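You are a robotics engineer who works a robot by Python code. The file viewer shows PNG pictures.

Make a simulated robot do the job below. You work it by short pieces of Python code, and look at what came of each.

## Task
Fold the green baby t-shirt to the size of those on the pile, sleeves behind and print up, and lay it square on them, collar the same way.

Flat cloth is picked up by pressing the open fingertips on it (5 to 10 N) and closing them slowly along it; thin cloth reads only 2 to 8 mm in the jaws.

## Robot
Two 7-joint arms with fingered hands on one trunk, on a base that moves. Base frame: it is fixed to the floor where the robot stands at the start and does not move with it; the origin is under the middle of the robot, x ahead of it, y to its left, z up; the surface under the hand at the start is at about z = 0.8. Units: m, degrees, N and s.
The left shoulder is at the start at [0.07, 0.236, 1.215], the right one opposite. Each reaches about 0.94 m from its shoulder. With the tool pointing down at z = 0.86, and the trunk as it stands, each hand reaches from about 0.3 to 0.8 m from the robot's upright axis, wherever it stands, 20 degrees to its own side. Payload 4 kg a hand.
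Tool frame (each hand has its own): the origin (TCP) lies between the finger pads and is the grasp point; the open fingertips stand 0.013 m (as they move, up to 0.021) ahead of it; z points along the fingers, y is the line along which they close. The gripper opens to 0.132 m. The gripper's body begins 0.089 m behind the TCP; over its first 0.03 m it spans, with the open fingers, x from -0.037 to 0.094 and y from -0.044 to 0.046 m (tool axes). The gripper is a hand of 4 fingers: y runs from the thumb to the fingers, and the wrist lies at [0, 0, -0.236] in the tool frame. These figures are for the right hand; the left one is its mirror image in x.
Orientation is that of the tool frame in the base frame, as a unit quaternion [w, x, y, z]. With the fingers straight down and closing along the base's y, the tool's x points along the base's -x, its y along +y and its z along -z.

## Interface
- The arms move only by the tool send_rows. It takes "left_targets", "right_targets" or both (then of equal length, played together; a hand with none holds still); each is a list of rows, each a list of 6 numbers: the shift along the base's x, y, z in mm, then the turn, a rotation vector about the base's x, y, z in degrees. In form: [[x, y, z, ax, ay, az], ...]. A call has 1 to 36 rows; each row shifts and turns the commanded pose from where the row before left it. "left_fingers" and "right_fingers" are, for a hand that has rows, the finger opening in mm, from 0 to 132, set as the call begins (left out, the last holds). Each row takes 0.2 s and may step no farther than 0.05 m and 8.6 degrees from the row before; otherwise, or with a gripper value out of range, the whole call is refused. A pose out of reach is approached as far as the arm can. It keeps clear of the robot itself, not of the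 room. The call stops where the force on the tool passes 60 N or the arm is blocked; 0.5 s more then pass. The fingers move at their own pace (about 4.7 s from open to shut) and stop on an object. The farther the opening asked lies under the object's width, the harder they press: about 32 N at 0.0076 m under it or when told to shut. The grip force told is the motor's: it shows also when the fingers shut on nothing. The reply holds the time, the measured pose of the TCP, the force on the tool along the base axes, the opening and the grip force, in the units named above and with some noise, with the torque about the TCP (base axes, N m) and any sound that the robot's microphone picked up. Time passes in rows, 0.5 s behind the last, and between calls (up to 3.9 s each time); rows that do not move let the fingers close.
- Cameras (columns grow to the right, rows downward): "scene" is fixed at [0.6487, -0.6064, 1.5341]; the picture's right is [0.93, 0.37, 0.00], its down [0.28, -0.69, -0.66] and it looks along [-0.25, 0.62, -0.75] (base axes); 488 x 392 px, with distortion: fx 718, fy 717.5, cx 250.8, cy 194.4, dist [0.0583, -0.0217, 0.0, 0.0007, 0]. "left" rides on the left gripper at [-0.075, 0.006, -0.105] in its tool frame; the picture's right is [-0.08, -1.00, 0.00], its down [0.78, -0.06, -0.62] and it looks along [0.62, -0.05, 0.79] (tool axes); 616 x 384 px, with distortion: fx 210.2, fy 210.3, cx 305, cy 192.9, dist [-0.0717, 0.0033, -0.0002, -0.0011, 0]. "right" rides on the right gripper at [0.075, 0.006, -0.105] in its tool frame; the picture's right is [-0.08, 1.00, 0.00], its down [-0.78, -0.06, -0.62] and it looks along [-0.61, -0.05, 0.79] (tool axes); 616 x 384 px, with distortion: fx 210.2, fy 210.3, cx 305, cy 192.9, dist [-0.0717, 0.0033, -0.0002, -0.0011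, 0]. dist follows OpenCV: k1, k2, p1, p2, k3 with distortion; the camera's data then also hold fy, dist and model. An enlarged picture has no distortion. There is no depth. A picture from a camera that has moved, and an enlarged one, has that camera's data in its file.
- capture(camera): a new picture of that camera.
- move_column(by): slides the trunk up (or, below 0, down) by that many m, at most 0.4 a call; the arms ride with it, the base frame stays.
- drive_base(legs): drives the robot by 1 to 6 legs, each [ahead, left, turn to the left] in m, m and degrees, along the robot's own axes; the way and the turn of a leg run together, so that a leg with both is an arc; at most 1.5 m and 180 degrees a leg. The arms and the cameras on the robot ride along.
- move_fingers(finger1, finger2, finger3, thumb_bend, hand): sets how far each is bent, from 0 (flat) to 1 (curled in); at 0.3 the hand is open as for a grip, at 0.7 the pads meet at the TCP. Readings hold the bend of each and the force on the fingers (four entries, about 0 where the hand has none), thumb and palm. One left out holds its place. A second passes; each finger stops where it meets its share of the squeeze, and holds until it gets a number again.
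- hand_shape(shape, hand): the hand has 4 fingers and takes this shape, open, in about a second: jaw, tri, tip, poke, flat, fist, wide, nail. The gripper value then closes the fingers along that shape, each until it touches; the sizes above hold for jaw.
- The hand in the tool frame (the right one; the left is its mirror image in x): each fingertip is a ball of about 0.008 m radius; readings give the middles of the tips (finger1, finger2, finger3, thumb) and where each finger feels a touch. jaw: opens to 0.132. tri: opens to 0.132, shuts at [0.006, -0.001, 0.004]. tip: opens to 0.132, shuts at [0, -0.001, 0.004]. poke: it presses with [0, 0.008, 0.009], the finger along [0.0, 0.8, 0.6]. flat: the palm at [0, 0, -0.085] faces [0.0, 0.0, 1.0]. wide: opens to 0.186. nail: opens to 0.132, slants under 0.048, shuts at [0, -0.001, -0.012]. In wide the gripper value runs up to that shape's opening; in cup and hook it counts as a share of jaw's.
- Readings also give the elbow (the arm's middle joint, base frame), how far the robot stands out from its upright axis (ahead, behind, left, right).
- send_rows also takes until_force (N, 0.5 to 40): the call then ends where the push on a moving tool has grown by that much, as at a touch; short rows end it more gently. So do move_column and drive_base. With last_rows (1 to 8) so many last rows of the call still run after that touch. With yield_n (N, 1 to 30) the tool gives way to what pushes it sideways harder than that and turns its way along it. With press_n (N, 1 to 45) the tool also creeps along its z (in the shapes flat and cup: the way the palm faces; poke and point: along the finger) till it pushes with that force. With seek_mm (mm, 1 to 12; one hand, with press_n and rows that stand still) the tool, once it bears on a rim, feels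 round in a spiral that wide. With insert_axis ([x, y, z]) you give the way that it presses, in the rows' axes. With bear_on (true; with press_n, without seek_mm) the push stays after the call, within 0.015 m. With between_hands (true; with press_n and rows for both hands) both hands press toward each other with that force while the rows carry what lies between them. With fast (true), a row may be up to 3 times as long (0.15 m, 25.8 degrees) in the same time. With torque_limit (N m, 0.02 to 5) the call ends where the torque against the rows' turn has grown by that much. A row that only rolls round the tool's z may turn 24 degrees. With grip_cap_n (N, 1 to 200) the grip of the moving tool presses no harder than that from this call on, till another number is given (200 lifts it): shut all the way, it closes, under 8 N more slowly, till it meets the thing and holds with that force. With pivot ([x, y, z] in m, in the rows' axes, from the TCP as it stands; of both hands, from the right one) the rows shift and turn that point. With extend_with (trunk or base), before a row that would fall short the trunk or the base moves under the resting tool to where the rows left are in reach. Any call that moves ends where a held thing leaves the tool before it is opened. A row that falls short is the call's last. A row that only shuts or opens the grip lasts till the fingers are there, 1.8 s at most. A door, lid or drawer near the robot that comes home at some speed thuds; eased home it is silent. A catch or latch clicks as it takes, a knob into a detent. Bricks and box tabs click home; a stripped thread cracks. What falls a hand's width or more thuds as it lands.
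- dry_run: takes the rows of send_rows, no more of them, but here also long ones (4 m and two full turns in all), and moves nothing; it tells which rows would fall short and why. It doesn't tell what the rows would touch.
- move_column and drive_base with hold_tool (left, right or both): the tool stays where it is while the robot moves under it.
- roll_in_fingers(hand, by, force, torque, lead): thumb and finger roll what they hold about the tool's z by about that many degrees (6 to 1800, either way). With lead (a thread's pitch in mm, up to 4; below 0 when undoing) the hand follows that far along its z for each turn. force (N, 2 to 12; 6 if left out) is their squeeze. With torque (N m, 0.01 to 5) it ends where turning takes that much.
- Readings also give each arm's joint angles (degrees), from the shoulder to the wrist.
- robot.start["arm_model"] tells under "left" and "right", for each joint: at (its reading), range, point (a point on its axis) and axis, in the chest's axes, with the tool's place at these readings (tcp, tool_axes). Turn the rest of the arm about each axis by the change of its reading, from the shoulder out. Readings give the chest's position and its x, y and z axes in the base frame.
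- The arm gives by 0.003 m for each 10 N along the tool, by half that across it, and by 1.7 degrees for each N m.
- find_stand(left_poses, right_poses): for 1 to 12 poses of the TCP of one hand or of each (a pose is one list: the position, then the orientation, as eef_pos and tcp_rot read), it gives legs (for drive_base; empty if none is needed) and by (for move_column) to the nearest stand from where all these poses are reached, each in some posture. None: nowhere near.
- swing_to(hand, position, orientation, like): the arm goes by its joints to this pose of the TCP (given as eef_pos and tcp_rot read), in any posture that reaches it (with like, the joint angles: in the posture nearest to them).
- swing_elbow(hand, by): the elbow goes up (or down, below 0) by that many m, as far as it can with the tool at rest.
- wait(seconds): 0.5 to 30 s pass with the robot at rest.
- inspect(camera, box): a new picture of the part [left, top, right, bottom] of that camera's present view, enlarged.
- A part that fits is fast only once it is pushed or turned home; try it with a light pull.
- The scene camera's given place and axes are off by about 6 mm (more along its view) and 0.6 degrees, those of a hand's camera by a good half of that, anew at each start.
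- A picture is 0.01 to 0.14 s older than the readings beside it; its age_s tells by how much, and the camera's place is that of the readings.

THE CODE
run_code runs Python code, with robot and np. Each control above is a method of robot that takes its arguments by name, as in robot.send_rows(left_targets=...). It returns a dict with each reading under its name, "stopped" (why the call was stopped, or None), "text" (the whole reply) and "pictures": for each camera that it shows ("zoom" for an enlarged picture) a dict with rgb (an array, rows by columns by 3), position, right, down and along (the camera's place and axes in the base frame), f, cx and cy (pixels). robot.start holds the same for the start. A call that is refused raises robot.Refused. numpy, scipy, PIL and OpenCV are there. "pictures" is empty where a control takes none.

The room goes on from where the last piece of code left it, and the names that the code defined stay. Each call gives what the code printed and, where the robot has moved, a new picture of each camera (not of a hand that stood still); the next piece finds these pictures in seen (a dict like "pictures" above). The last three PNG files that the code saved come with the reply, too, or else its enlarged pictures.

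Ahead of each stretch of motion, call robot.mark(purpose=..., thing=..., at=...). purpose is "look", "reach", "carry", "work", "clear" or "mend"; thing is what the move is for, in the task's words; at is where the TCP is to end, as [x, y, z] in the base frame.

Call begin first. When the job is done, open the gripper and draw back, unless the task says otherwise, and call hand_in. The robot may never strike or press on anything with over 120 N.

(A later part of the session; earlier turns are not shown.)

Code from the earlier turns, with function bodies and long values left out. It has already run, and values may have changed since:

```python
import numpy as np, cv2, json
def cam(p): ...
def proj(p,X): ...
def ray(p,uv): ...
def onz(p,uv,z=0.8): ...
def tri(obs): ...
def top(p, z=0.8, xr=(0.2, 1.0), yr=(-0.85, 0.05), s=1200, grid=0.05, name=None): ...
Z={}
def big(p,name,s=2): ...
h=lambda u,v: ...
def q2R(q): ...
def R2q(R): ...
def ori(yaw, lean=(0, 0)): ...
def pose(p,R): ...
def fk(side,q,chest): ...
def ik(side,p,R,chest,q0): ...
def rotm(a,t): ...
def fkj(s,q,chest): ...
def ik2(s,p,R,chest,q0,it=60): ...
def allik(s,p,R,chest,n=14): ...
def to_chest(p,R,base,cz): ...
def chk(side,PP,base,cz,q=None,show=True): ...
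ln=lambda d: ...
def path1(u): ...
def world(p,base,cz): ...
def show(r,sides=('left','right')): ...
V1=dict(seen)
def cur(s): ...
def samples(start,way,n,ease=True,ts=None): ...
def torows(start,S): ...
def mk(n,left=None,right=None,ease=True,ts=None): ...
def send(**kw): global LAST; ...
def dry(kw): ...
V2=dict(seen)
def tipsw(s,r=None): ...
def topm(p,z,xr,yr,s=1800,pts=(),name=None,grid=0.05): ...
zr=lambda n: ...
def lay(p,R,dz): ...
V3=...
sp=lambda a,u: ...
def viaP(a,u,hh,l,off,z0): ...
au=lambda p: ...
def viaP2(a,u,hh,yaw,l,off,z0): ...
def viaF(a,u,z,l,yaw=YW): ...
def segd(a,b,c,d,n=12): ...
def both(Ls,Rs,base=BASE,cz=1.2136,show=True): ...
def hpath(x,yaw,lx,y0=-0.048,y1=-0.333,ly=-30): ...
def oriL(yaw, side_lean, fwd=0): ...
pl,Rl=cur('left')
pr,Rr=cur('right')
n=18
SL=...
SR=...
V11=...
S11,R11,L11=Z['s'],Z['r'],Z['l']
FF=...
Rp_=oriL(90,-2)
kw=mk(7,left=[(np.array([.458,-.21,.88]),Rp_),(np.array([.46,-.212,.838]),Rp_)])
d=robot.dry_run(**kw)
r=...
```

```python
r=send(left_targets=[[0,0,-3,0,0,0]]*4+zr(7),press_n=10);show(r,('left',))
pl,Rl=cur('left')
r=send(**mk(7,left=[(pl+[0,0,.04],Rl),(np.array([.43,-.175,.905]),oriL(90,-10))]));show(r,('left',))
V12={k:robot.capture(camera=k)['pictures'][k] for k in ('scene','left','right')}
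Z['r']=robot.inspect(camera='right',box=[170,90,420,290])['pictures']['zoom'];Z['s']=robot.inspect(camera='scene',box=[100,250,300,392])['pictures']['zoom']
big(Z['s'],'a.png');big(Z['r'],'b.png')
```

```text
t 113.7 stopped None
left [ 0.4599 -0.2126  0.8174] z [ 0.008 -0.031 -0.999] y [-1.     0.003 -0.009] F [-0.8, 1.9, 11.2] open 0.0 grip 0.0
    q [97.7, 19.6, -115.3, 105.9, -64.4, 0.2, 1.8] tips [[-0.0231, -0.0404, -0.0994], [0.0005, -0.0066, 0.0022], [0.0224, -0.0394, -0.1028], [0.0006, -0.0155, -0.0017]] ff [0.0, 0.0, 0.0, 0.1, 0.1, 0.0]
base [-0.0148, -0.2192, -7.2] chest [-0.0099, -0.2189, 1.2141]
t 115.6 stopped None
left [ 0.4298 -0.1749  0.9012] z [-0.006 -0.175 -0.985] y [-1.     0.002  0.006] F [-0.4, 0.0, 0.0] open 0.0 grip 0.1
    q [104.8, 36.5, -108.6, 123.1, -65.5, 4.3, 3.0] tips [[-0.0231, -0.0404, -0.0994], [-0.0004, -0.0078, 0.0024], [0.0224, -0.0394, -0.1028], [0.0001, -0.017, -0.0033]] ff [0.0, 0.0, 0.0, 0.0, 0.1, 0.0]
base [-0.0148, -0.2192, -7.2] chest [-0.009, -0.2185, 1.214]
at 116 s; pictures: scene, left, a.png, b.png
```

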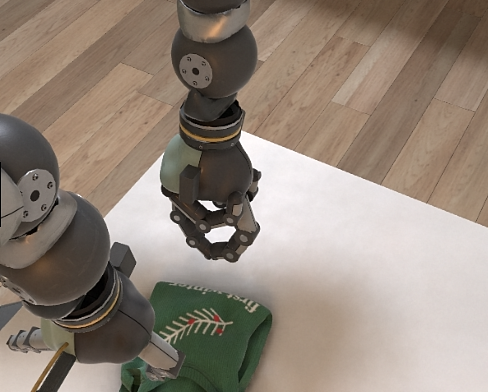

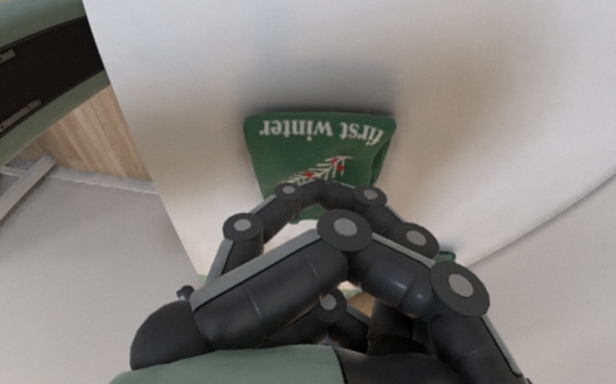

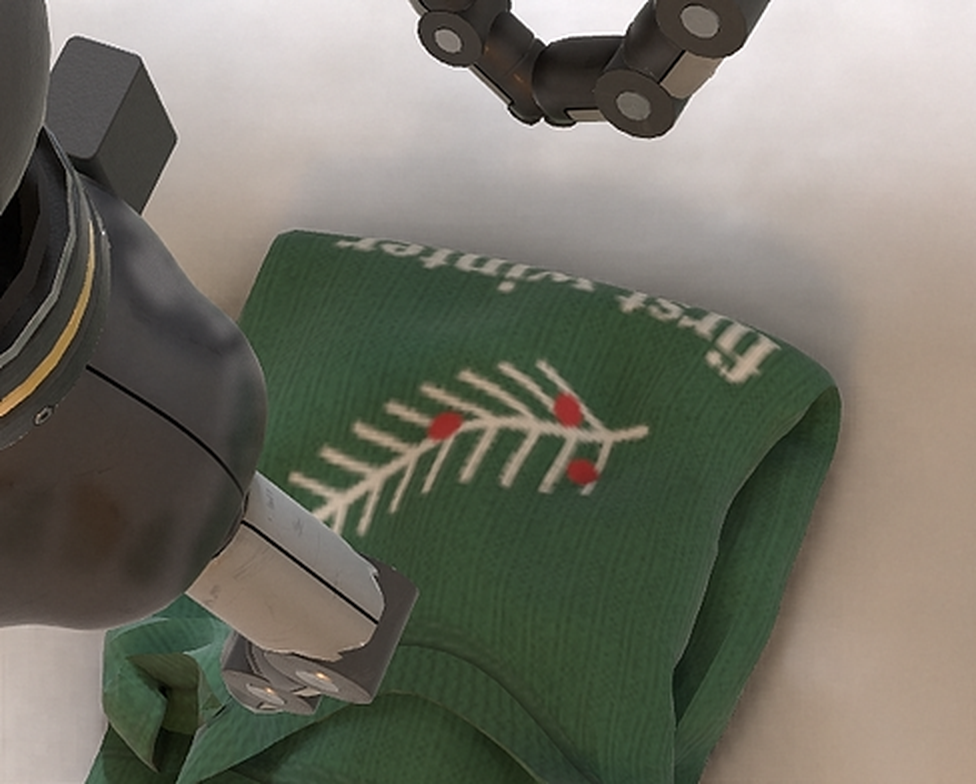

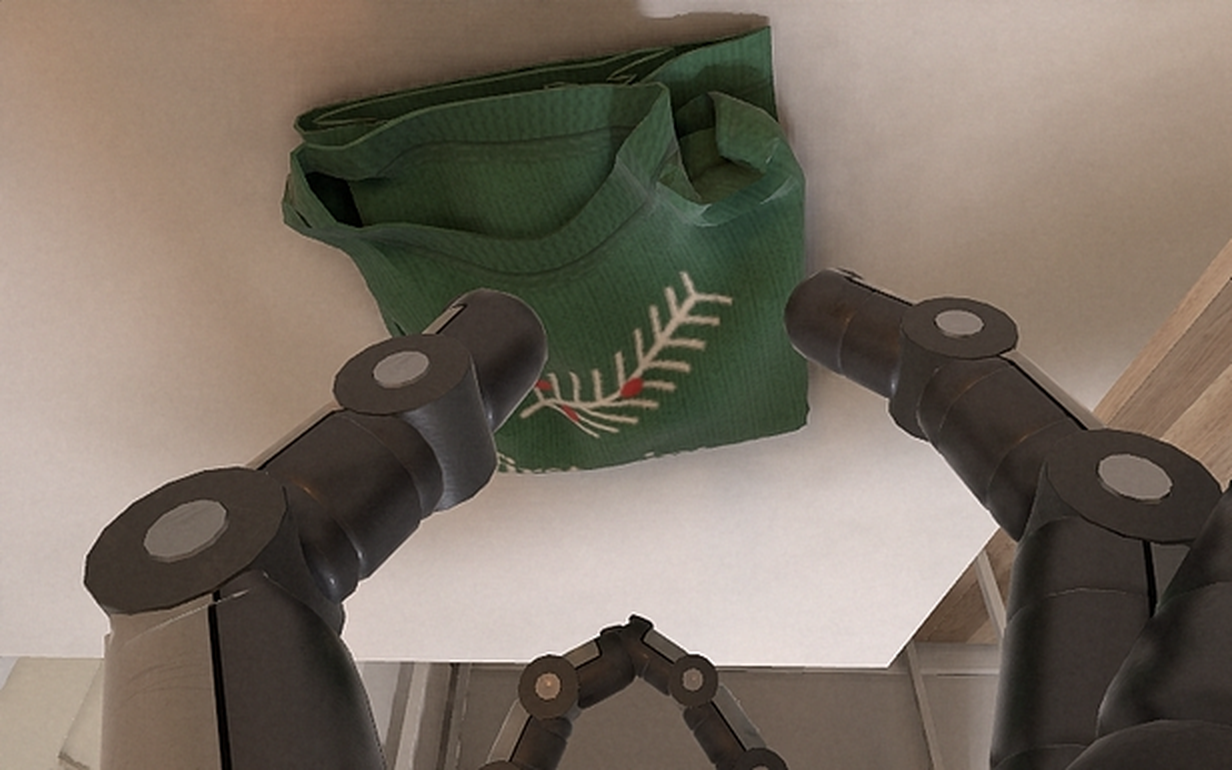

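```python
PN0=np.array([0.598,-0.464]);PU=np.array([np.sin(np.radians(12.6)),-np.cos(np.radians(12.6))]);PA=np.array([np.cos(np.radians(12.6)),np.sin(np.radians(12.6))])
def oriF(yaw,side,back):  # back: wrist toward the finger side (+y tool)
    return oriL(yaw,side,-back)
def place_path(u,side,z0):
    f=lambda a,z,b:(np.r_[PN0+PU*u+PA*a,z0+z],oriF(102.6,side,b))
    return [f(.13,.15,25),f(.07,.09,28),f(.02,.035,30)]
for base in ([-0.053,-0.52,-7.2],[-0.066,-0.52,0],[-0.05,-0.48,-7.2],[-0.06,-0.58,-7.2]):
    print(base);both(place_path(.02,-12,.825)+[(np.array([.72,-.46,.85]),oriF(102,0,25))],place_path(.112,12,.82)+[(np.array([.75,-.58,.85]),oriF(102,0,25))],base)
print('wall foot',onz(V1['right'],[[105,75],[130,125],[150,155]],0.796),onz(V2['right'],[[20,100],[60,170],[120,240]],0.796),onz(V3['left'],[[590,0],[540,110],[470,220]],0.8))
Z['l']=robot.inspect(camera='left',box=[0,0,200,300])['pictures']['zoom'];Z['r']=robot.inspect(camera='right',box=[440,0,616,384])['pictures']['zoom']
```

```text
[-0.053, -0.52, -7.2]
  L [ 105.   22. -113.   69.  -58.    1.  -21.] 0.0 26  R [  98.  -16. -137.   21.  -37.   44.  -41.] 0.0 7 dist [0.183 0.175 0.135]
  L [ 102.   27. -113.   87.  -56.  -14.  -11.] 0.0 28  R [  96.    5. -112.   59.  -45.    8.  -49.] 0.0 28 dist [0.214 0.184 0.135]
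  L [  97.   27. -116.   96.  -53.  -25.   -5.] 0.0 31  R [  92.   14. -112.   75.  -40.   -5.  -46.] 0.0 35 dist [0.219 0.183 0.134]
  L [  94.   10. -119.   56.  -59.   -4.  -21.] 0.0 25  R [  85.  -20. -147.   15.  -37.   34.  -41.] 4.4 0 dist [0.107 0.105 0.116]
[-0.066, -0.52, 0]
  L [ 103.    7. -114.   52.  -57.    8.  -27.] 0.0 27  R [ 100.   -2. -122.   32.  -48.   30.  -51.] 0.0 21 dist [0.181 0.178 0.135]
  L [ 100.   15. -112.   74.  -54.   -9.  -16.] 0.0 30  R [  96.   16. -111.   66.  -46.    4.  -48.] 0.0 36 dist [0.216 0.184 0.135]
  L [  96.   16. -114.   85.  -51.  -21.  -10.] 0.0 33  R [  92.   24. -112.   81.  -40.   -7.  -46.] 0.0 35 dist [0.221 0.183 0.134]
  L [  89.   -7. -121.   31.  -59.    4.  -31.] 0.0 16  R [  88.   -7. -127.   24.  -47.   20.  -54.] 0.0 16 dist [0.1   0.1   0.118]
[-0.05, -0.48, -7.2]
  L [ 105.   17. -113.   66.  -59.    1.  -18.] 0.0 25  R [ 100.   -8. -128.   29.  -43.   37.  -49.] 0.0 15 dist [0.181 0.175 0.135]
  L [ 101.   21. -113.   84.  -57.  -14.   -8.] 0.0 27  R [  97.   11. -113.   64.  -43.    9.  -49.] 0.0 34 dist [0.212 0.184 0.135]
  L [  97.   21. -115.   93.  -55.  -25.   -1.] 0.0 29  R [  93.   19. -114.   79.  -38.   -4.  -48.] 0.0 33 dist [0.217 0.183 0.134]
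  L [  93.    4. -120.   51.  -60.   -3.  -19.] 0.0 24  R [  87.  -14. -136.   19.  -42.   28.  -52.] 0.0 9 dist [0.099 0.098 0.114]
[-0.06, -0.58, -7.2]
  L [ 106.   29. -113.   71.  -57.    2.  -26.] 0.0 27  R [  95.  -23. -147.   15.  -28.   48.  -28.] 11.4 0 dist [0.197 0.185 0.137]
  L [ 102.   35. -114.   89.  -54.  -13.  -17.] 0.0 30  R [  94.   -5. -110.   48.  -47.    9.  -49.] 0.0 18 dist [0.215 0.184 0.135]
  L [  97.   36. -116.   99.  -50.  -25.  -12.] 0.0 31  R [  90.    5. -109.   68.  -42.   -5.  -46.] 0.0 28 dist [0.223 0.183 0.134]
  L [  95.   18. -119.   61.  -57.   -5.  -25.] 0.0 27  R [  91.  -20. -147.   28.  -33.   29.  -30.] 53.7 0 dist [0.14  0.139 0.138]
wall foot [[ 0.8576 -0.4498  0.796 ]
 [ 0.8702 -0.3727  0.796 ]
 [ 0.8716 -0.315   0.796 ]] [[ 0.8368 -0.4482  0.796 ]
 [ 0.8612 -0.3727  0.796 ]
 [ 0.8779 -0.2539  0.796 ]] [[ 0.9151 -0.0045  0.8   ]
 [ 0.9031 -0.122   0.8   ]
 [ 0.8851 -0.3035  0.8   ]]
at 116 s; pictures: 172_zoom.png, 173_zoom.png
```

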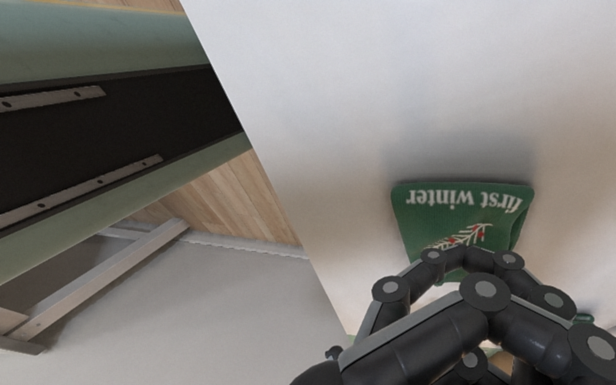

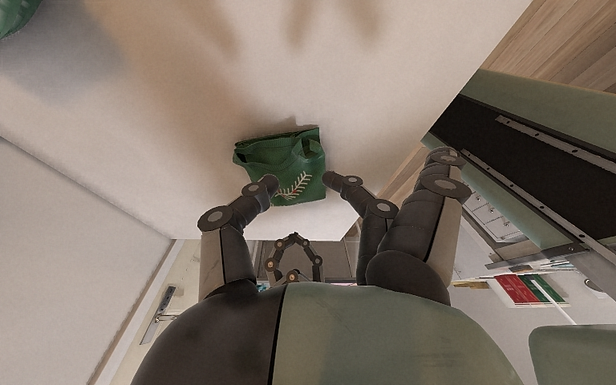

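```python
print('bench leg foot',onz(Z['l'],[[182,225],[250,250]],0.0))
robot.mark(purpose='reach',thing='folded green baby t-shirt (its near edge)',at=[.386,-.2,.85])
r=robot.hand_shape(shape='tip',hand='left');LAST=r
RgL=oriF(95,-12,5);RgR=oriF(95,13,5)
gl=np.array([.3865,-.203,.856]);gr=np.array([.395,-.294,.853])
n=18
SL=samples(cur('left'),[(gl+[0,.004,.03],RgL),(gl,RgL)],n);SR=samples(cur('right'),[(gr+[0,-.004,.03],RgR),(gr,RgR)],n)
both(SL[5::6],SR[5::6])
kw=dict(left_targets=torows(cur('left'),SL),right_targets=torows(cur('right'),SR));d=robot.dry_run(**kw);print(d['text'])
if d['text'].startswith('every row'):
    r=send(**kw,left_fingers=28,right_fingers=28);show(r)
    V13={k:robot.capture(camera=k)['pictures'][k] for k in ('scene','left','right')}
    T=np.vstack([tipsw('left')[[1,3]],tipsw('right')[[1,3]]]);print(T)
    for k,n_ in (('left','b'),('right','c')): topm(V13[k],0.81,(0.33,0.55),(-0.37,-0.13),s=3200,pts=T,name=n_+'.png',grid=0.02)
```

```text
bench leg foot [[-1.2992 -1.0245  0.    ]
 [-1.0054 -1.2378  0.    ]]
  L [ 105.   35. -109.  129.  -64.   -1.   12.] 0.0 15  R [ 106.   29. -110.  121.  -60.    6.   -8.] 0.0 23 dist [0.244 0.214 0.168]
  L [ 102.   33. -109.  133.  -64.   -9.   19.] 0.0 11  R [ 103.   27. -111.  123.  -57.   -1.   -8.] 0.0 21 dist [0.226 0.197 0.145]
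  L [  97.   32. -109.  130.  -64.  -14.   17.] 0.0 14  R [ 100.   26. -113.  121.  -55.   -4.  -10.] 0.0 23 dist [0.218 0.19  0.137]
every row is in reach
left fingertips at the last pose, as now bent (base frame): [[0.305, -0.189, 0.841], [0.321, -0.211, 0.842], [0.305, -0.233, 0.853], [0.463, -0.195, 0.86]]
right fingertips at the last pose, as now bent (base frame): [[0.295, -0.326, 0.85], [0.367, -0.294, 0.844], [0.289, -0.282, 0.86], [0.425, -0.291, 0.852]]
t 120.6 stopped None
left [ 0.3868 -0.2022  0.8556] z [ 0.102 -0.198 -0.975] y [-0.992 -0.097 -0.084] F [-0.5, 0.1, 0.0] open 0.0281 grip 0.1
    q [98.9, 30.9, -111.1, 130.6, -62.6, -13.4, 18.0] tips [[-0.0227, 0.1005, -0.0096], [0.0002, 0.0222, 0.0053], [0.0243, 0.101, -0.01], [-0.0003, -0.0238, 0.0045]] ff [0.0, 0.0, 0.0, 0.1, 0.0, 0.0]
right [ 0.3943 -0.2945  0.8521] z [ 0.069  0.233 -0.97 ] y [-0.993 -0.072 -0.088] F [-0.2, 0.8, 0.4] open 0.0281 grip 0.0
    q [99.6, 26.7, -112.6, 121.9, -56.3, -5.3, -9.5] tips [[0.0229, 0.0988, -0.0086], [0.0001, 0.0218, 0.0051], [-0.023, 0.1035, -0.0134], [-0.0005, -0.0228, 0.0036]] ff [0.0, 0.0, 0.1, 0.0, 0.0, 0.1]
base [-0.0148, -0.2192, -7.2] chest [-0.0089, -0.2188, 1.214]
[[ 0.3653 -0.2056  0.8486]
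 [ 0.4108 -0.2005  0.8531]
 [ 0.373  -0.295   0.8452]
 [ 0.4172 -0.2915  0.8507]]
at 121 s; pictures: scene, right, left, b.png, c.png
```

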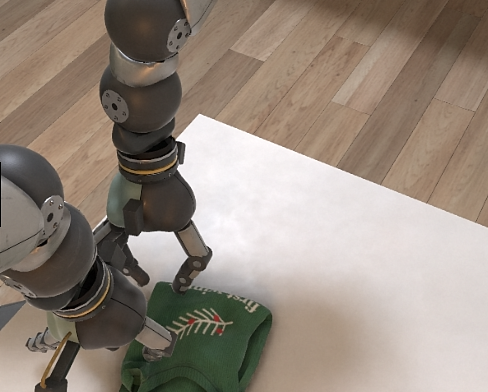

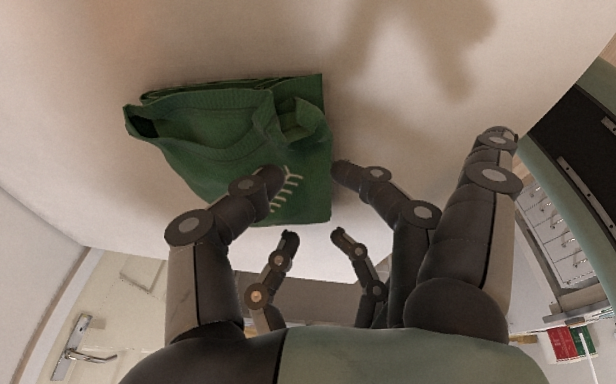

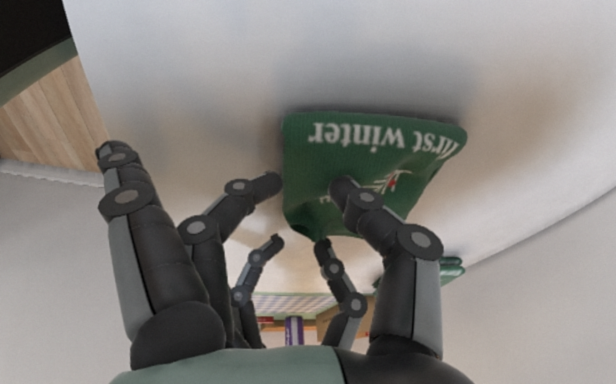

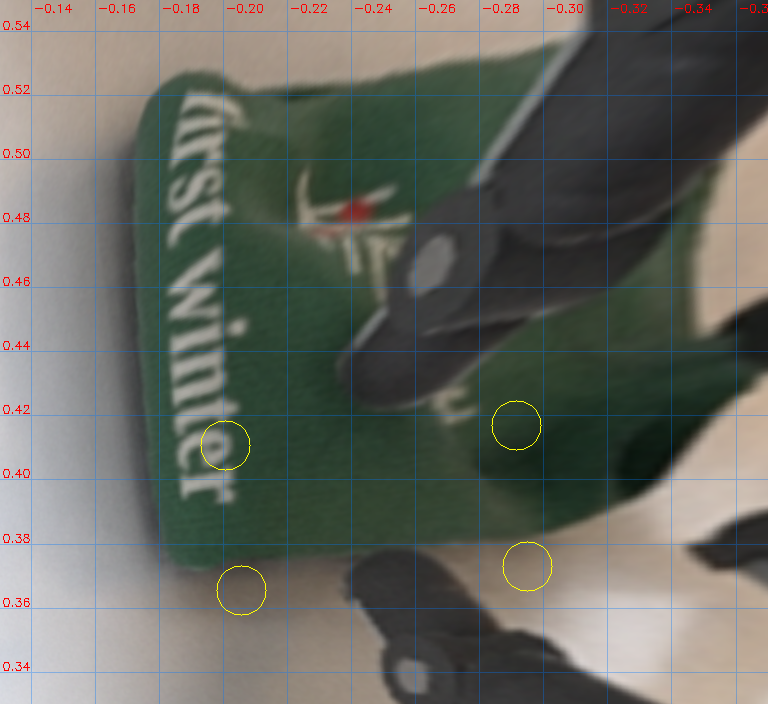

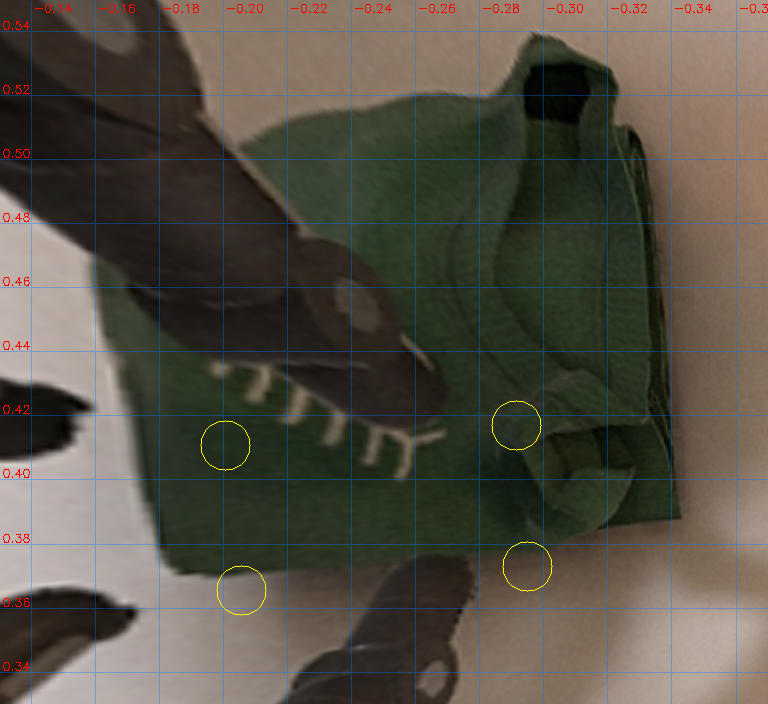

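```python
gl=np.array([.3862,-.204,.826]);gr=np.array([.3935,-.294,.821])
RgL=oriF(95,-12,4);RgR=oriF(95,13,4)
robot.mark(purpose='reach',thing='folded green baby t-shirt (its near edge)',at=[.386,-.204,.818])
r=send(**mk(4,left=[(gl,RgL)],right=[(gr,RgR)]))
r=send(left_targets=zr(8),right_targets=zr(8),press_n=7,insert_axis=[0,0,-1]);show(r)
Z['r']=robot.inspect(camera='right',box=[180,80,420,250])['pictures']['zoom'];Z['l']=robot.inspect(camera='left',box=[190,90,430,250])['pictures']['zoom']
```

```text
t 123.6 stopped None
left [ 0.3863 -0.2043  0.8165] z [ 0.093 -0.207 -0.974] y [-0.993 -0.096 -0.075] F [-0.3, 0.5, 5.9] open 0.0281 grip 0.1
    q [94.1, 30.2, -114.3, 127.0, -58.6, -17.8, 13.5] tips [[-0.0227, 0.1005, -0.0096], [0.0002, 0.0222, 0.0053], [0.0243, 0.101, -0.01], [0.0001, -0.023, 0.0033]] ff [0.1, 0.1, 0.0, 0.1, 0.1, 0.0]
right [ 0.3941 -0.2935  0.8149] z [ 0.053  0.234 -0.971] y [-0.994 -0.08  -0.073] F [-0.1, 0.2, 6.6] open 0.0274 grip 0.1
    q [95.9, 25.3, -115.8, 118.2, -52.9, -7.4, -13.3] tips [[0.0229, 0.0988, -0.0086], [0.0001, 0.0218, 0.0051], [-0.023, 0.1035, -0.0134], [-0.0005, -0.0233, 0.0044]] ff [0.1, 0.1, 0.0, 0.0, 0.0, 0.1]
base [-0.0148, -0.2192, -7.2] chest [-0.01, -0.2184, 1.2144]
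at 124 s; pictures: scene, right, left, 183_zoom.png, 184_zoom.png
```

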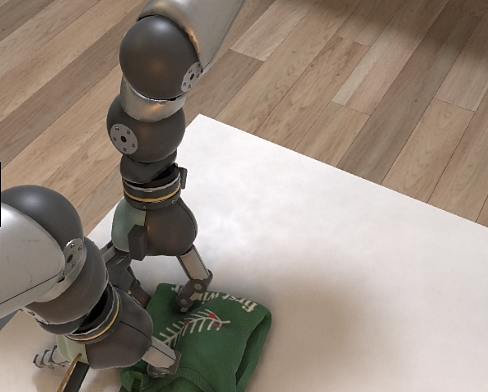

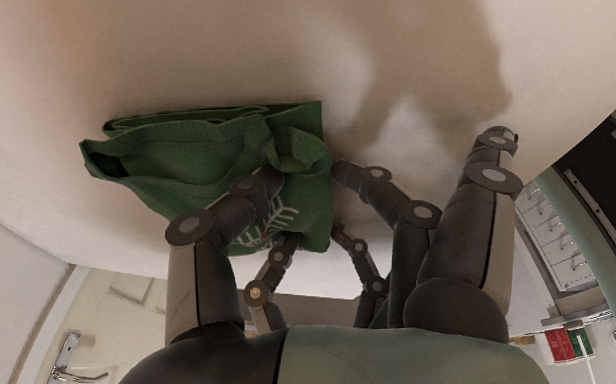

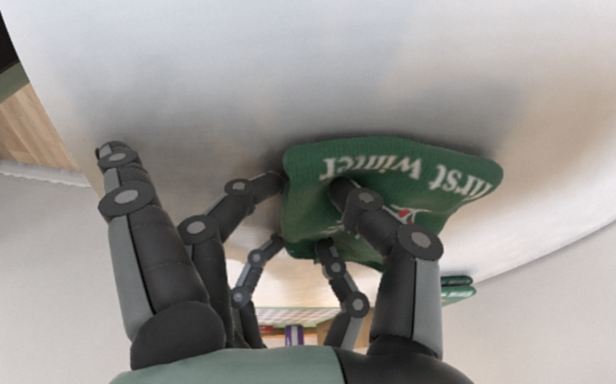

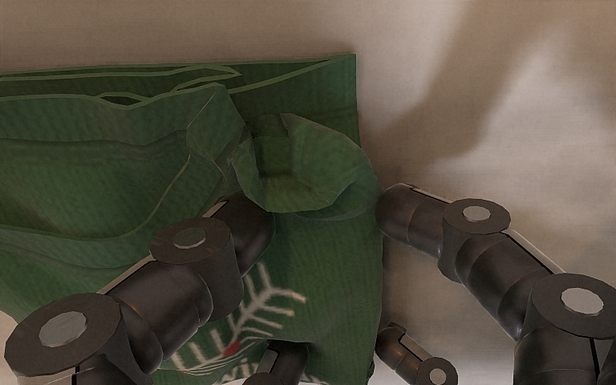

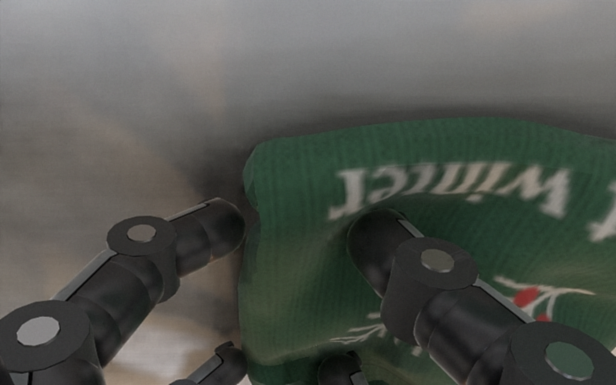

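```python
robot.mark(purpose='carry',thing='folded green baby t-shirt',at=[.615,-.48,.86])
pr,Rr=cur('right')
rot=np.degrees((oriF(95,13,7)*Rr.inv()).as_rotvec()).tolist()
r=send(left_targets=zr(8),right_targets=[[0,0,-1.2]+rot]+zr(7),left_fingers=1,right_fingers=1,press_n=7,insert_axis=[0,0,-1],grip_cap_n=20);show(r)
if min(r['left_finger_force'],r['right_finger_force'])>5:
    pl,Rl=cur('left');pr,Rr=cur('right')
    r=send(**mk(5,left=[(pl+[0.003,0,.045],oriF(95,-12,6))],right=[(pr+[0.003,0,.045],oriF(95,13,6))]));show(r)
Z['r']=robot.inspect(camera='right',box=[120,60,420,270])['pictures']['zoom'];Z['l']=robot.inspect(camera='left',box=[200,70,480,260])['pictures']['zoom'];big(Z['r'],'a.png');big(Z['l'],'b.png',1)
```

```text
t 125.7 stopped None
left [ 0.3868 -0.2048  0.8163] z [ 0.095 -0.208 -0.973] y [-0.992 -0.098 -0.076] F [0.6, -0.1, 6.1] open 0.0048 grip 19.9
    q [94.1, 30.2, -114.3, 127.0, -58.6, -17.9, 13.5] tips [[-0.0232, 0.0968, -0.0079], [-0.0002, 0.0023, 0.005], [0.0228, 0.0931, -0.0038], [0.0, -0.0174, 0.003]] ff [0.1, 0.0, 0.0, 0.1, 0.1, 0.0]
right [ 0.3945 -0.2933  0.8141] z [ 0.1    0.234 -0.967] y [-0.99  -0.07  -0.119] F [0.2, 1.1, 8.0] open 0.0048 grip 20.5
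    q [95.7, 25.5, -116.1, 120.1, -52.6, -11.5, -12.2] tips [[0.0229, 0.0939, -0.0054], [-0.0001, 0.0006, 0.0041], [-0.0232, 0.0944, -0.0056], [-0.0007, -0.017, 0.0029]] ff [1.9, 0.0, 0.0, 0.0, 0.0, 0.0]
base [-0.0148, -0.2192, -7.2] chest [-0.0097, -0.2186, 1.2143]
t 127.7 stopped None
left [ 0.3888 -0.204   0.8591] z [ 0.11  -0.192 -0.975] y [-0.991 -0.097 -0.092] F [-0.4, -0.1, -0.4] open 0.0046 grip 19.9
    q [99.3, 30.2, -110.7, 130.5, -63.4, -13.3, 18.8] tips [[-0.0225, 0.078, 0.0046], [-0.0002, 0.0023, 0.005], [0.0232, 0.0804, 0.003], [0.0006, -0.0171, 0.0025]] ff [0.0, 0.0, 0.0, 0.0, 0.1, 0.1]
right [ 0.3968 -0.2936  0.8574] z [ 0.078  0.23  -0.97 ] y [-0.992 -0.082 -0.099] F [-0.1, 0.8, 0.2] open 0.0043 grip 9.0
    q [100.3, 26.4, -112.4, 122.1, -56.5, -5.3, -9.5] tips [[0.0239, 0.0832, 0.0017], [0.0001, 0.0021, 0.0046], [-0.0234, 0.0768, 0.0039], [-0.0007, -0.017, 0.0029]] ff [0.0, 0.0, 0.0, 0.0, 0.1, 0.1]
base [-0.0148, -0.2192, -7.2] chest [-0.0089, -0.2187, 1.2139]
at 128 s; pictures: scene, right, left, a.png, b.png
```

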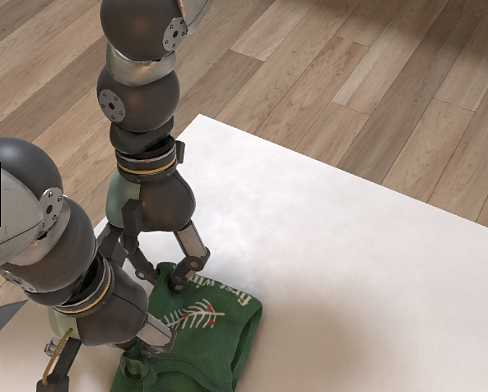

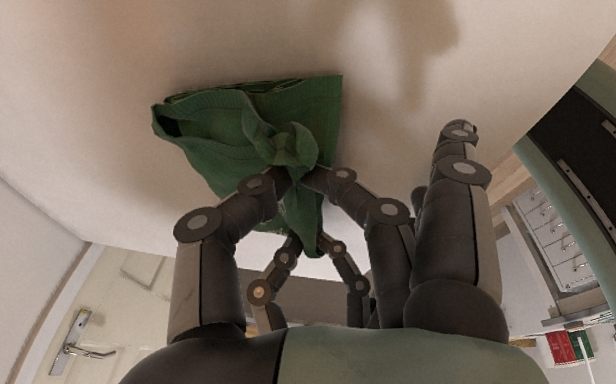

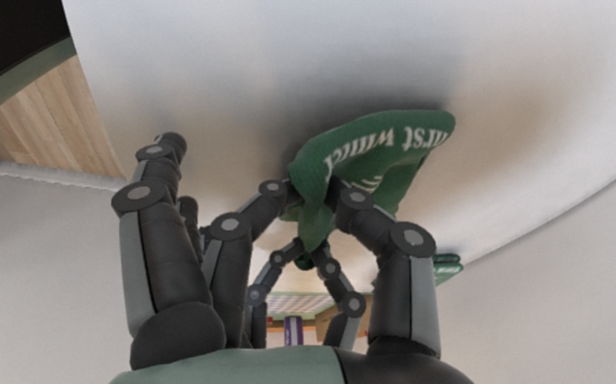

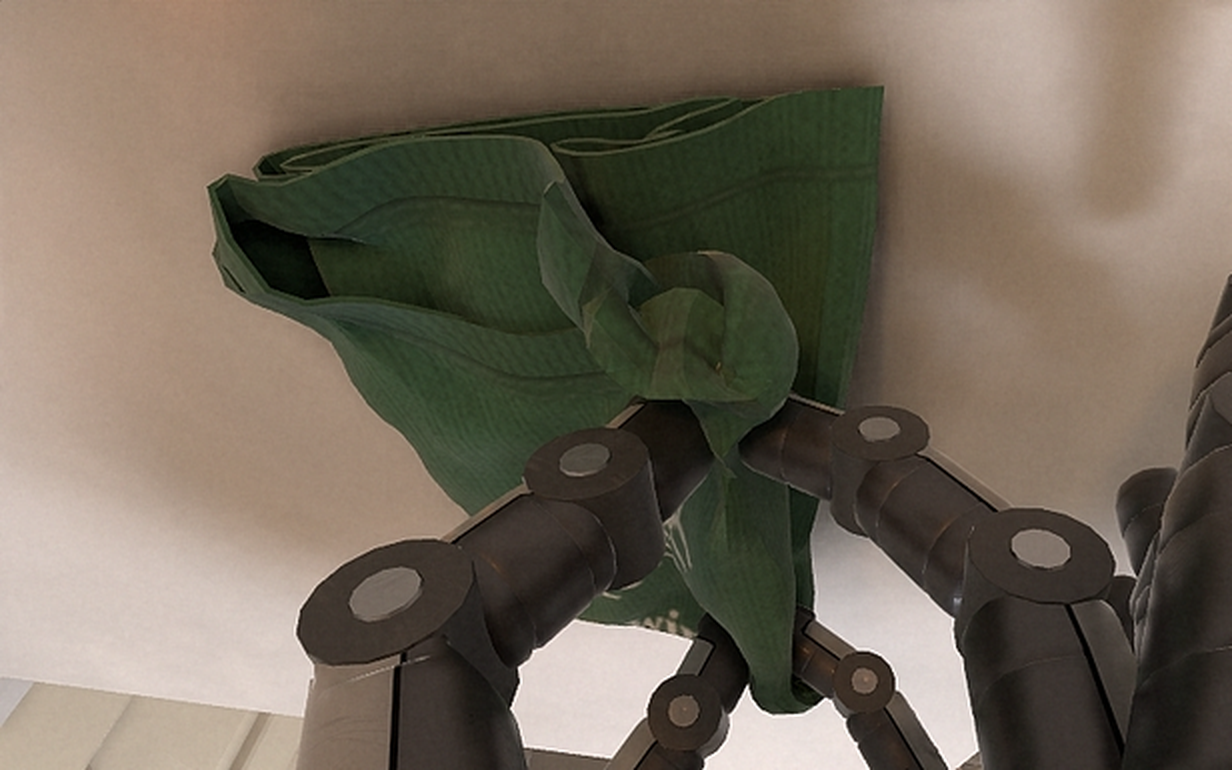

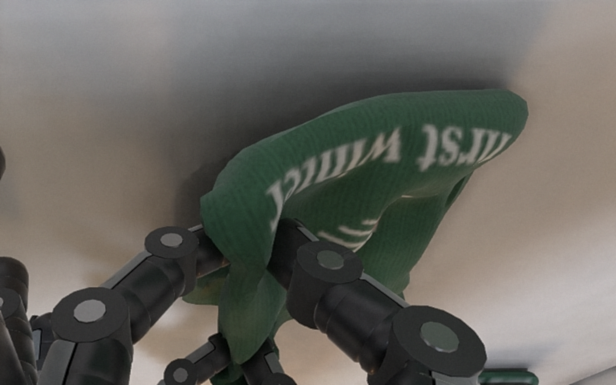

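```python
V14={k:robot.capture(camera=k)['pictures'][k] for k in ('scene','left','right')}
print('bottom edge',onz(Z['r'],[h(883,87),h(868,250),h(850,405),h(818,520),h(812,605)],0.80))
print(tipsw('left')[[1,3]],tipsw('right')[[1,3]])
Z['l2']=robot.inspect(camera='left',box=[255,150,355,280])['pictures']['zoom'];big(Z['l2'],'a.png',2)
Z['r2']=robot.inspect(camera='right',box=[270,180,370,275])['pictures']['zoom'];big(Z['r2'],'b.png',2)
Z['s2']=robot.inspect(camera='scene',box=[95,245,275,392])['pictures']['zoom'];big(Z['s2'],'c.png',2)
```

```text
bottom edge [[ 0.3781 -0.3356  0.8   ]
 [ 0.3765 -0.3021  0.8   ]
 [ 0.3752 -0.2547  0.8   ]
 [ 0.38   -0.2011  0.8   ]
 [ 0.3781 -0.1447  0.8   ]]
[[ 0.3871 -0.205   0.854 ]
 [ 0.4061 -0.2034  0.8584]] [[ 0.3951 -0.2928  0.8527]
 [ 0.4138 -0.2909  0.8564]]
at 128 s; pictures: a.png, b.png, c.png
```

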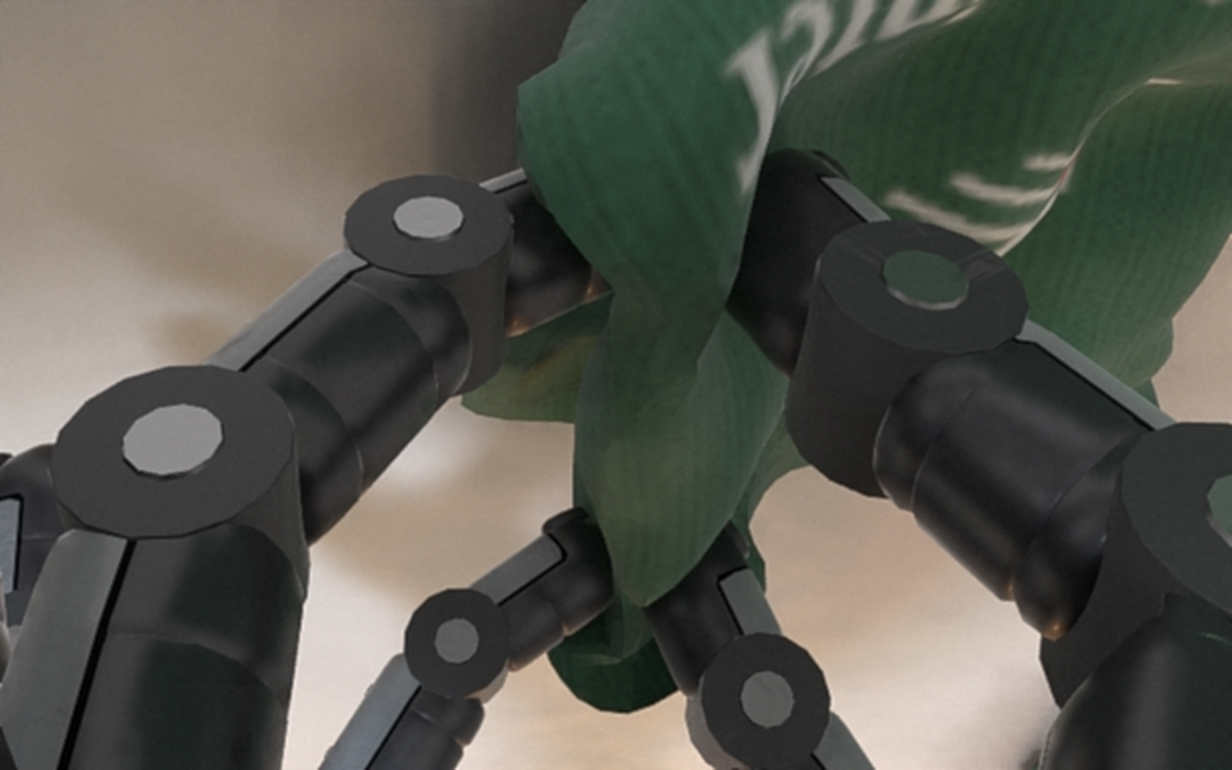

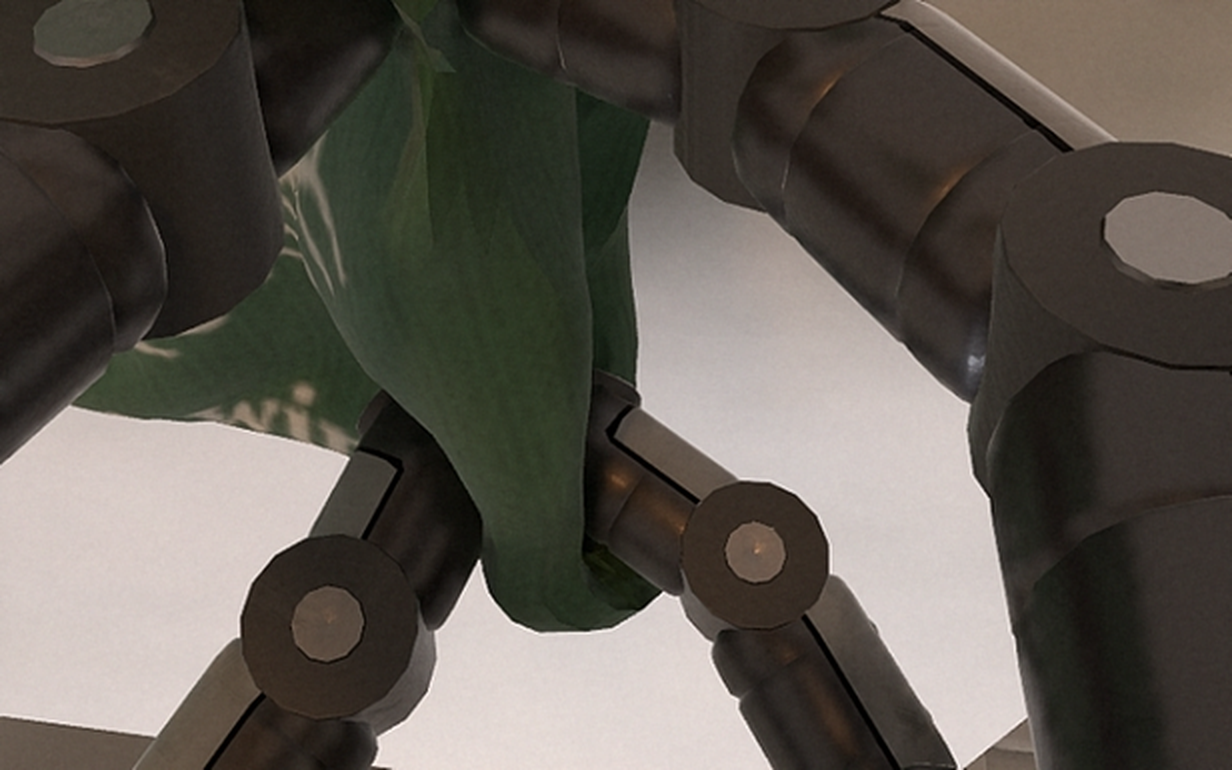

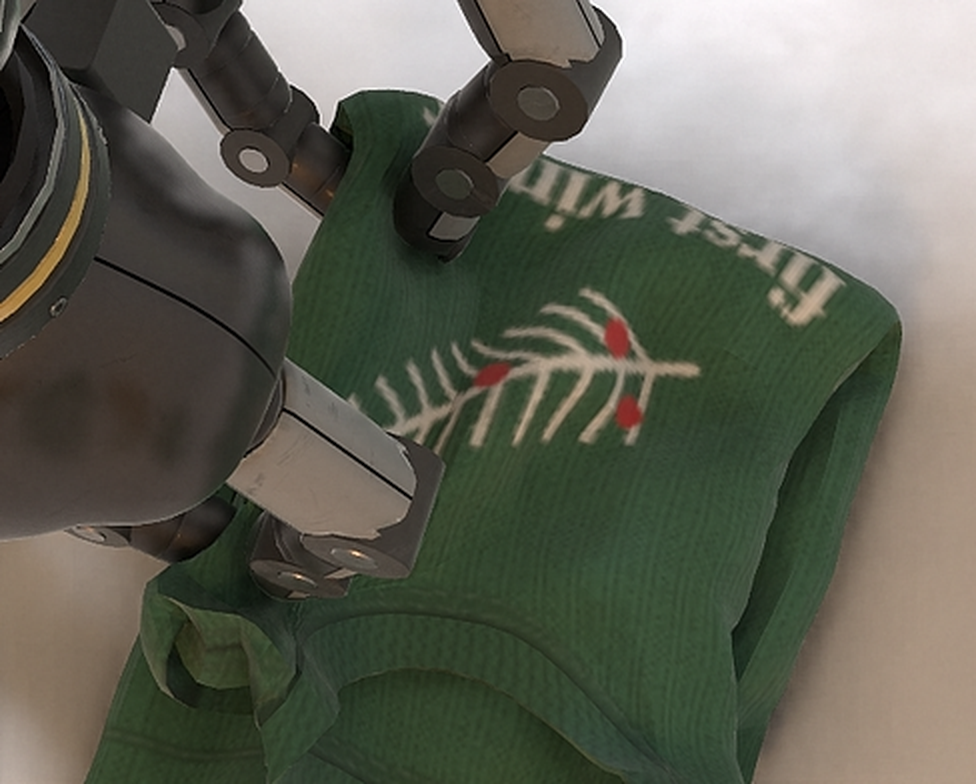

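```python
robot.mark(purpose='mend',thing='folded green baby t-shirt (take the lower half too)',at=[.405,-.296,.815])
pl,Rl=cur('left');pr,Rr=cur('right')
r=send(**mk(4,left=[(np.array([.386,-.204,.827]),oriF(95,-12,3))],right=[(np.array([.392,-.2945,.826]),oriF(95,13,3))]))
r=send(**mk(6,right=[(np.array([.399,-.295,.828]),oriF(93,13,3)),(np.array([.4055,-.296,.823]),oriF(92,13,3))]),right_fingers=28);show(r)
Z['r']=robot.inspect(camera='right',box=[140,70,420,260])['pictures']['zoom'];big(Z['r'],'a.png')
V15=robot.capture(camera='right')['pictures']['right'];T=tipsw('right')[[1,3]];print(T)
topm(V15,0.803,(0.33,0.55),(-0.37,-0.13),s=3200,pts=T,name='b.png',grid=0.02)
```

```text
t 130.3 stopped None
left [ 0.3868 -0.2042  0.8269] z [ 0.078 -0.2   -0.977] y [-0.994 -0.096 -0.06 ] F [-0.3, 0.1, 0.4] open 0.0046 grip 19.9
    q [94.8, 30.7, -112.5, 127.4, -60.5, -15.5, 14.3] tips [[-0.0225, 0.078, 0.0046], [-0.0002, 0.0023, 0.005], [0.0232, 0.0804, 0.003], [0.0006, -0.0171, 0.0025]] ff [0.0, 0.0, 0.0, 0.1, 0.0, 0.0]
right [ 0.4053 -0.2951  0.8229] z [ 0.039  0.227 -0.973] y [-0.998 -0.033 -0.048] F [-0.5, 0.3, 0.6] open 0.0283 grip 0.1
    q [96.7, 25.0, -114.8, 116.3, -54.2, -4.6, -11.0] tips [[0.0225, 0.1014, -0.0124], [0.0007, 0.022, 0.0052], [-0.0236, 0.1021, -0.0123], [0.0003, -0.0223, 0.0043]] ff [0.1, 0.0, 0.0, 0.1, 0.1, 0.1]
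base [-0.0148, -0.2192, -7.2] chest [-0.0089, -0.2188, 1.2142]
[[ 0.3836 -0.2953  0.8166]
 [ 0.4277 -0.2937  0.8197]]
at 132 s; pictures: scene, right, left, a.png, b.png
```

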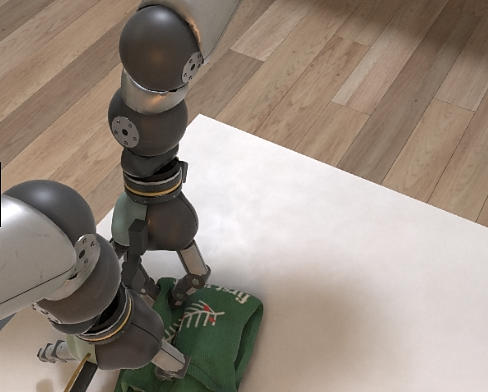

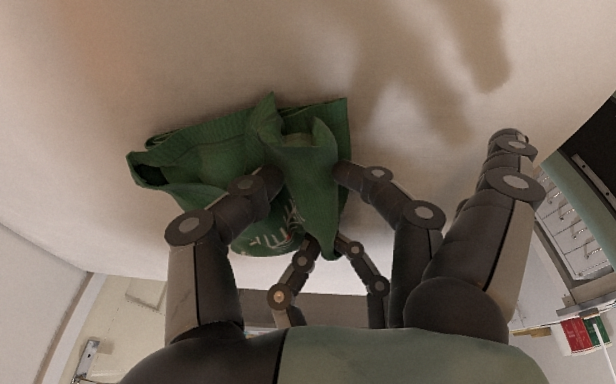

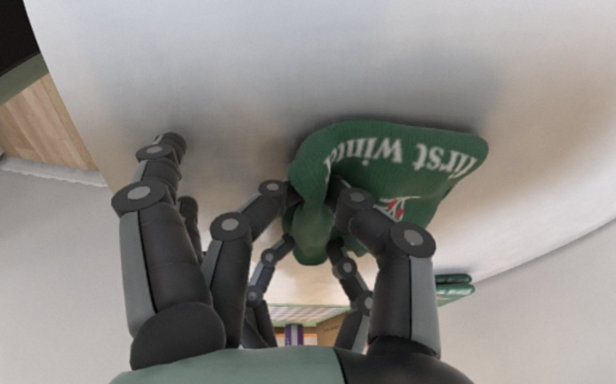

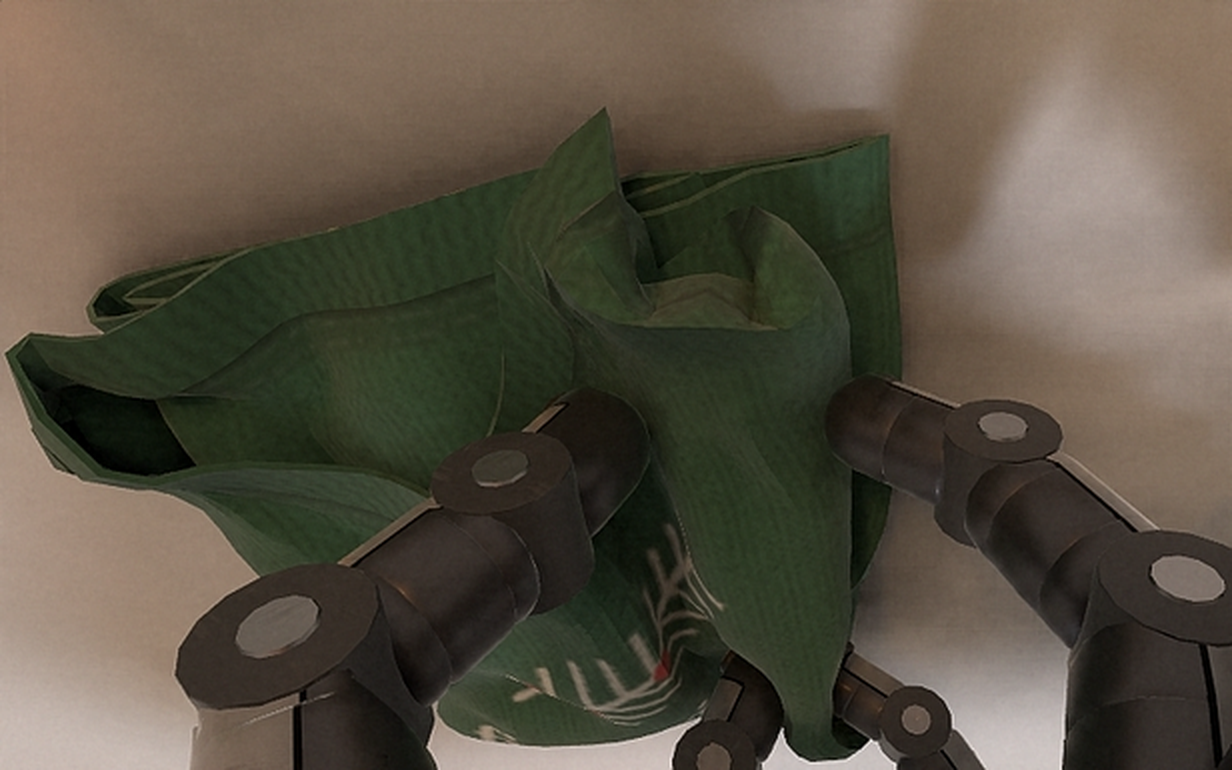

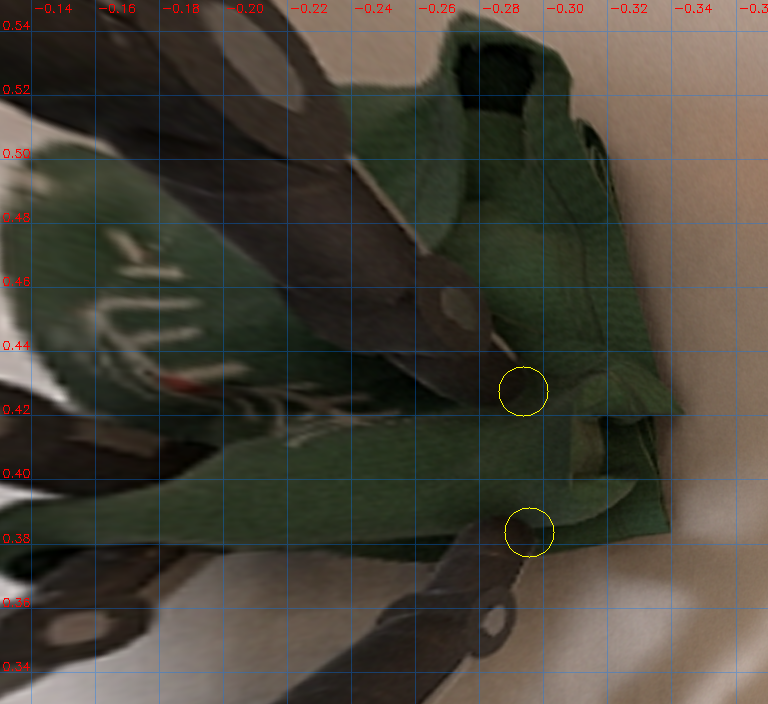

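```python
r=send(right_targets=[[2.5,0,-3,0,0,0]]+zr(6),press_n=8,insert_axis=[0,0,-1]);show(r,('right',))
r=send(right_targets=[[-1.5,0,0,0,0,0]]*5+zr(2),right_fingers=0,press_n=8,insert_axis=[0,0,-1],grip_cap_n=22);show(r,('right',))
pl,Rl=cur('left');pr,Rr=cur('right')
robot.mark(purpose='carry',thing='folded green baby t-shirt',at=[.615,-.48,.86])
r=send(**mk(5,left=[(np.r_[pl[:2]+[0.004,0],.866],oriF(95,-12,6))],right=[(np.r_[pr[:2]+[0.004,0],.862],oriF(94,13,6))]));show(r)
Z['r']=robot.inspect(camera='right',box=[120,60,420,270])['pictures']['zoom'];Z['l']=robot.inspect(camera='left',box=[200,70,480,260])['pictures']['zoom'];big(Z['r'],'a.png');big(Z['l'],'b.png',1)
```

```text
t 134.7 stopped None
right [ 0.409  -0.2954  0.8135] z [ 0.046  0.228 -0.972] y [-0.998 -0.031 -0.055] F [-0.5, 0.8, 6.8] open 0.029 grip 0.0
    q [95.5, 24.8, -115.4, 115.1, -53.4, -5.5, -12.3] tips [[0.0228, 0.1032, -0.0122], [0.0007, 0.022, 0.0052], [-0.0236, 0.1021, -0.0123], [-0.0001, -0.0234, 0.0027]] ff [0.0, 0.0, 0.0, 0.1, 0.0, 0.0]
base [-0.0148, -0.2192, -7.2] chest [-0.0096, -0.2187, 1.2143]
t 136.8 stopped None
right [ 0.4027 -0.2951  0.8141] z [ 0.049  0.228 -0.972] y [-0.998 -0.032 -0.058] F [1.6, 1.1, 6.8] open 0.0048 grip 22.2
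    q [95.5, 25.1, -115.3, 116.5, -53.6, -6.5, -11.4] tips [[0.0233, 0.0999, -0.0099], [0.0005, 0.001, 0.0056], [-0.0229, 0.1004, -0.0093], [-0.0002, -0.0197, 0.0028]] ff [0.0, 0.1, 0.0, 0.1, 0.0, 0.0]
base [-0.0149, -0.2192, -7.2] chest [-0.0094, -0.2187, 1.2142]
t 139.2 stopped None
left [ 0.3906 -0.2044  0.8665] z [ 0.12  -0.201 -0.972] y [-0.99  -0.097 -0.102] F [-0.5, -0.2, -0.2] open 0.0046 grip 20.0
    q [100.3, 30.8, -110.4, 131.3, -63.3, -13.1, 19.2] tips [[-0.0225, 0.078, 0.0046], [-0.0002, 0.0023, 0.005], [0.0232, 0.0804, 0.003], [0.0006, -0.0171, 0.0025]] ff [0.1, 0.1, 0.0, 0.1, 0.1, 0.0]
right [ 0.4047 -0.2947  0.8581] z [ 0.081  0.229 -0.97 ] y [-0.994 -0.054 -0.096] F [-0.3, 0.5, 0.2] open 0.0048 grip 22.3
    q [100.2, 26.5, -112.1, 120.9, -56.7, -4.7, -9.0] tips [[0.0226, 0.0785, 0.0042], [-0.0005, 0.0007, 0.0033], [-0.0227, 0.0776, 0.0044], [-0.0001, -0.0179, 0.0032]] ff [0.0, 0.0, 0.0, 0.0, 0.1, 0.1]
base [-0.0148, -0.2192, -7.2] chest [-0.0091, -0.2186, 1.2139]
at 140 s; pictures: scene, right, left, a.png, b.png
```

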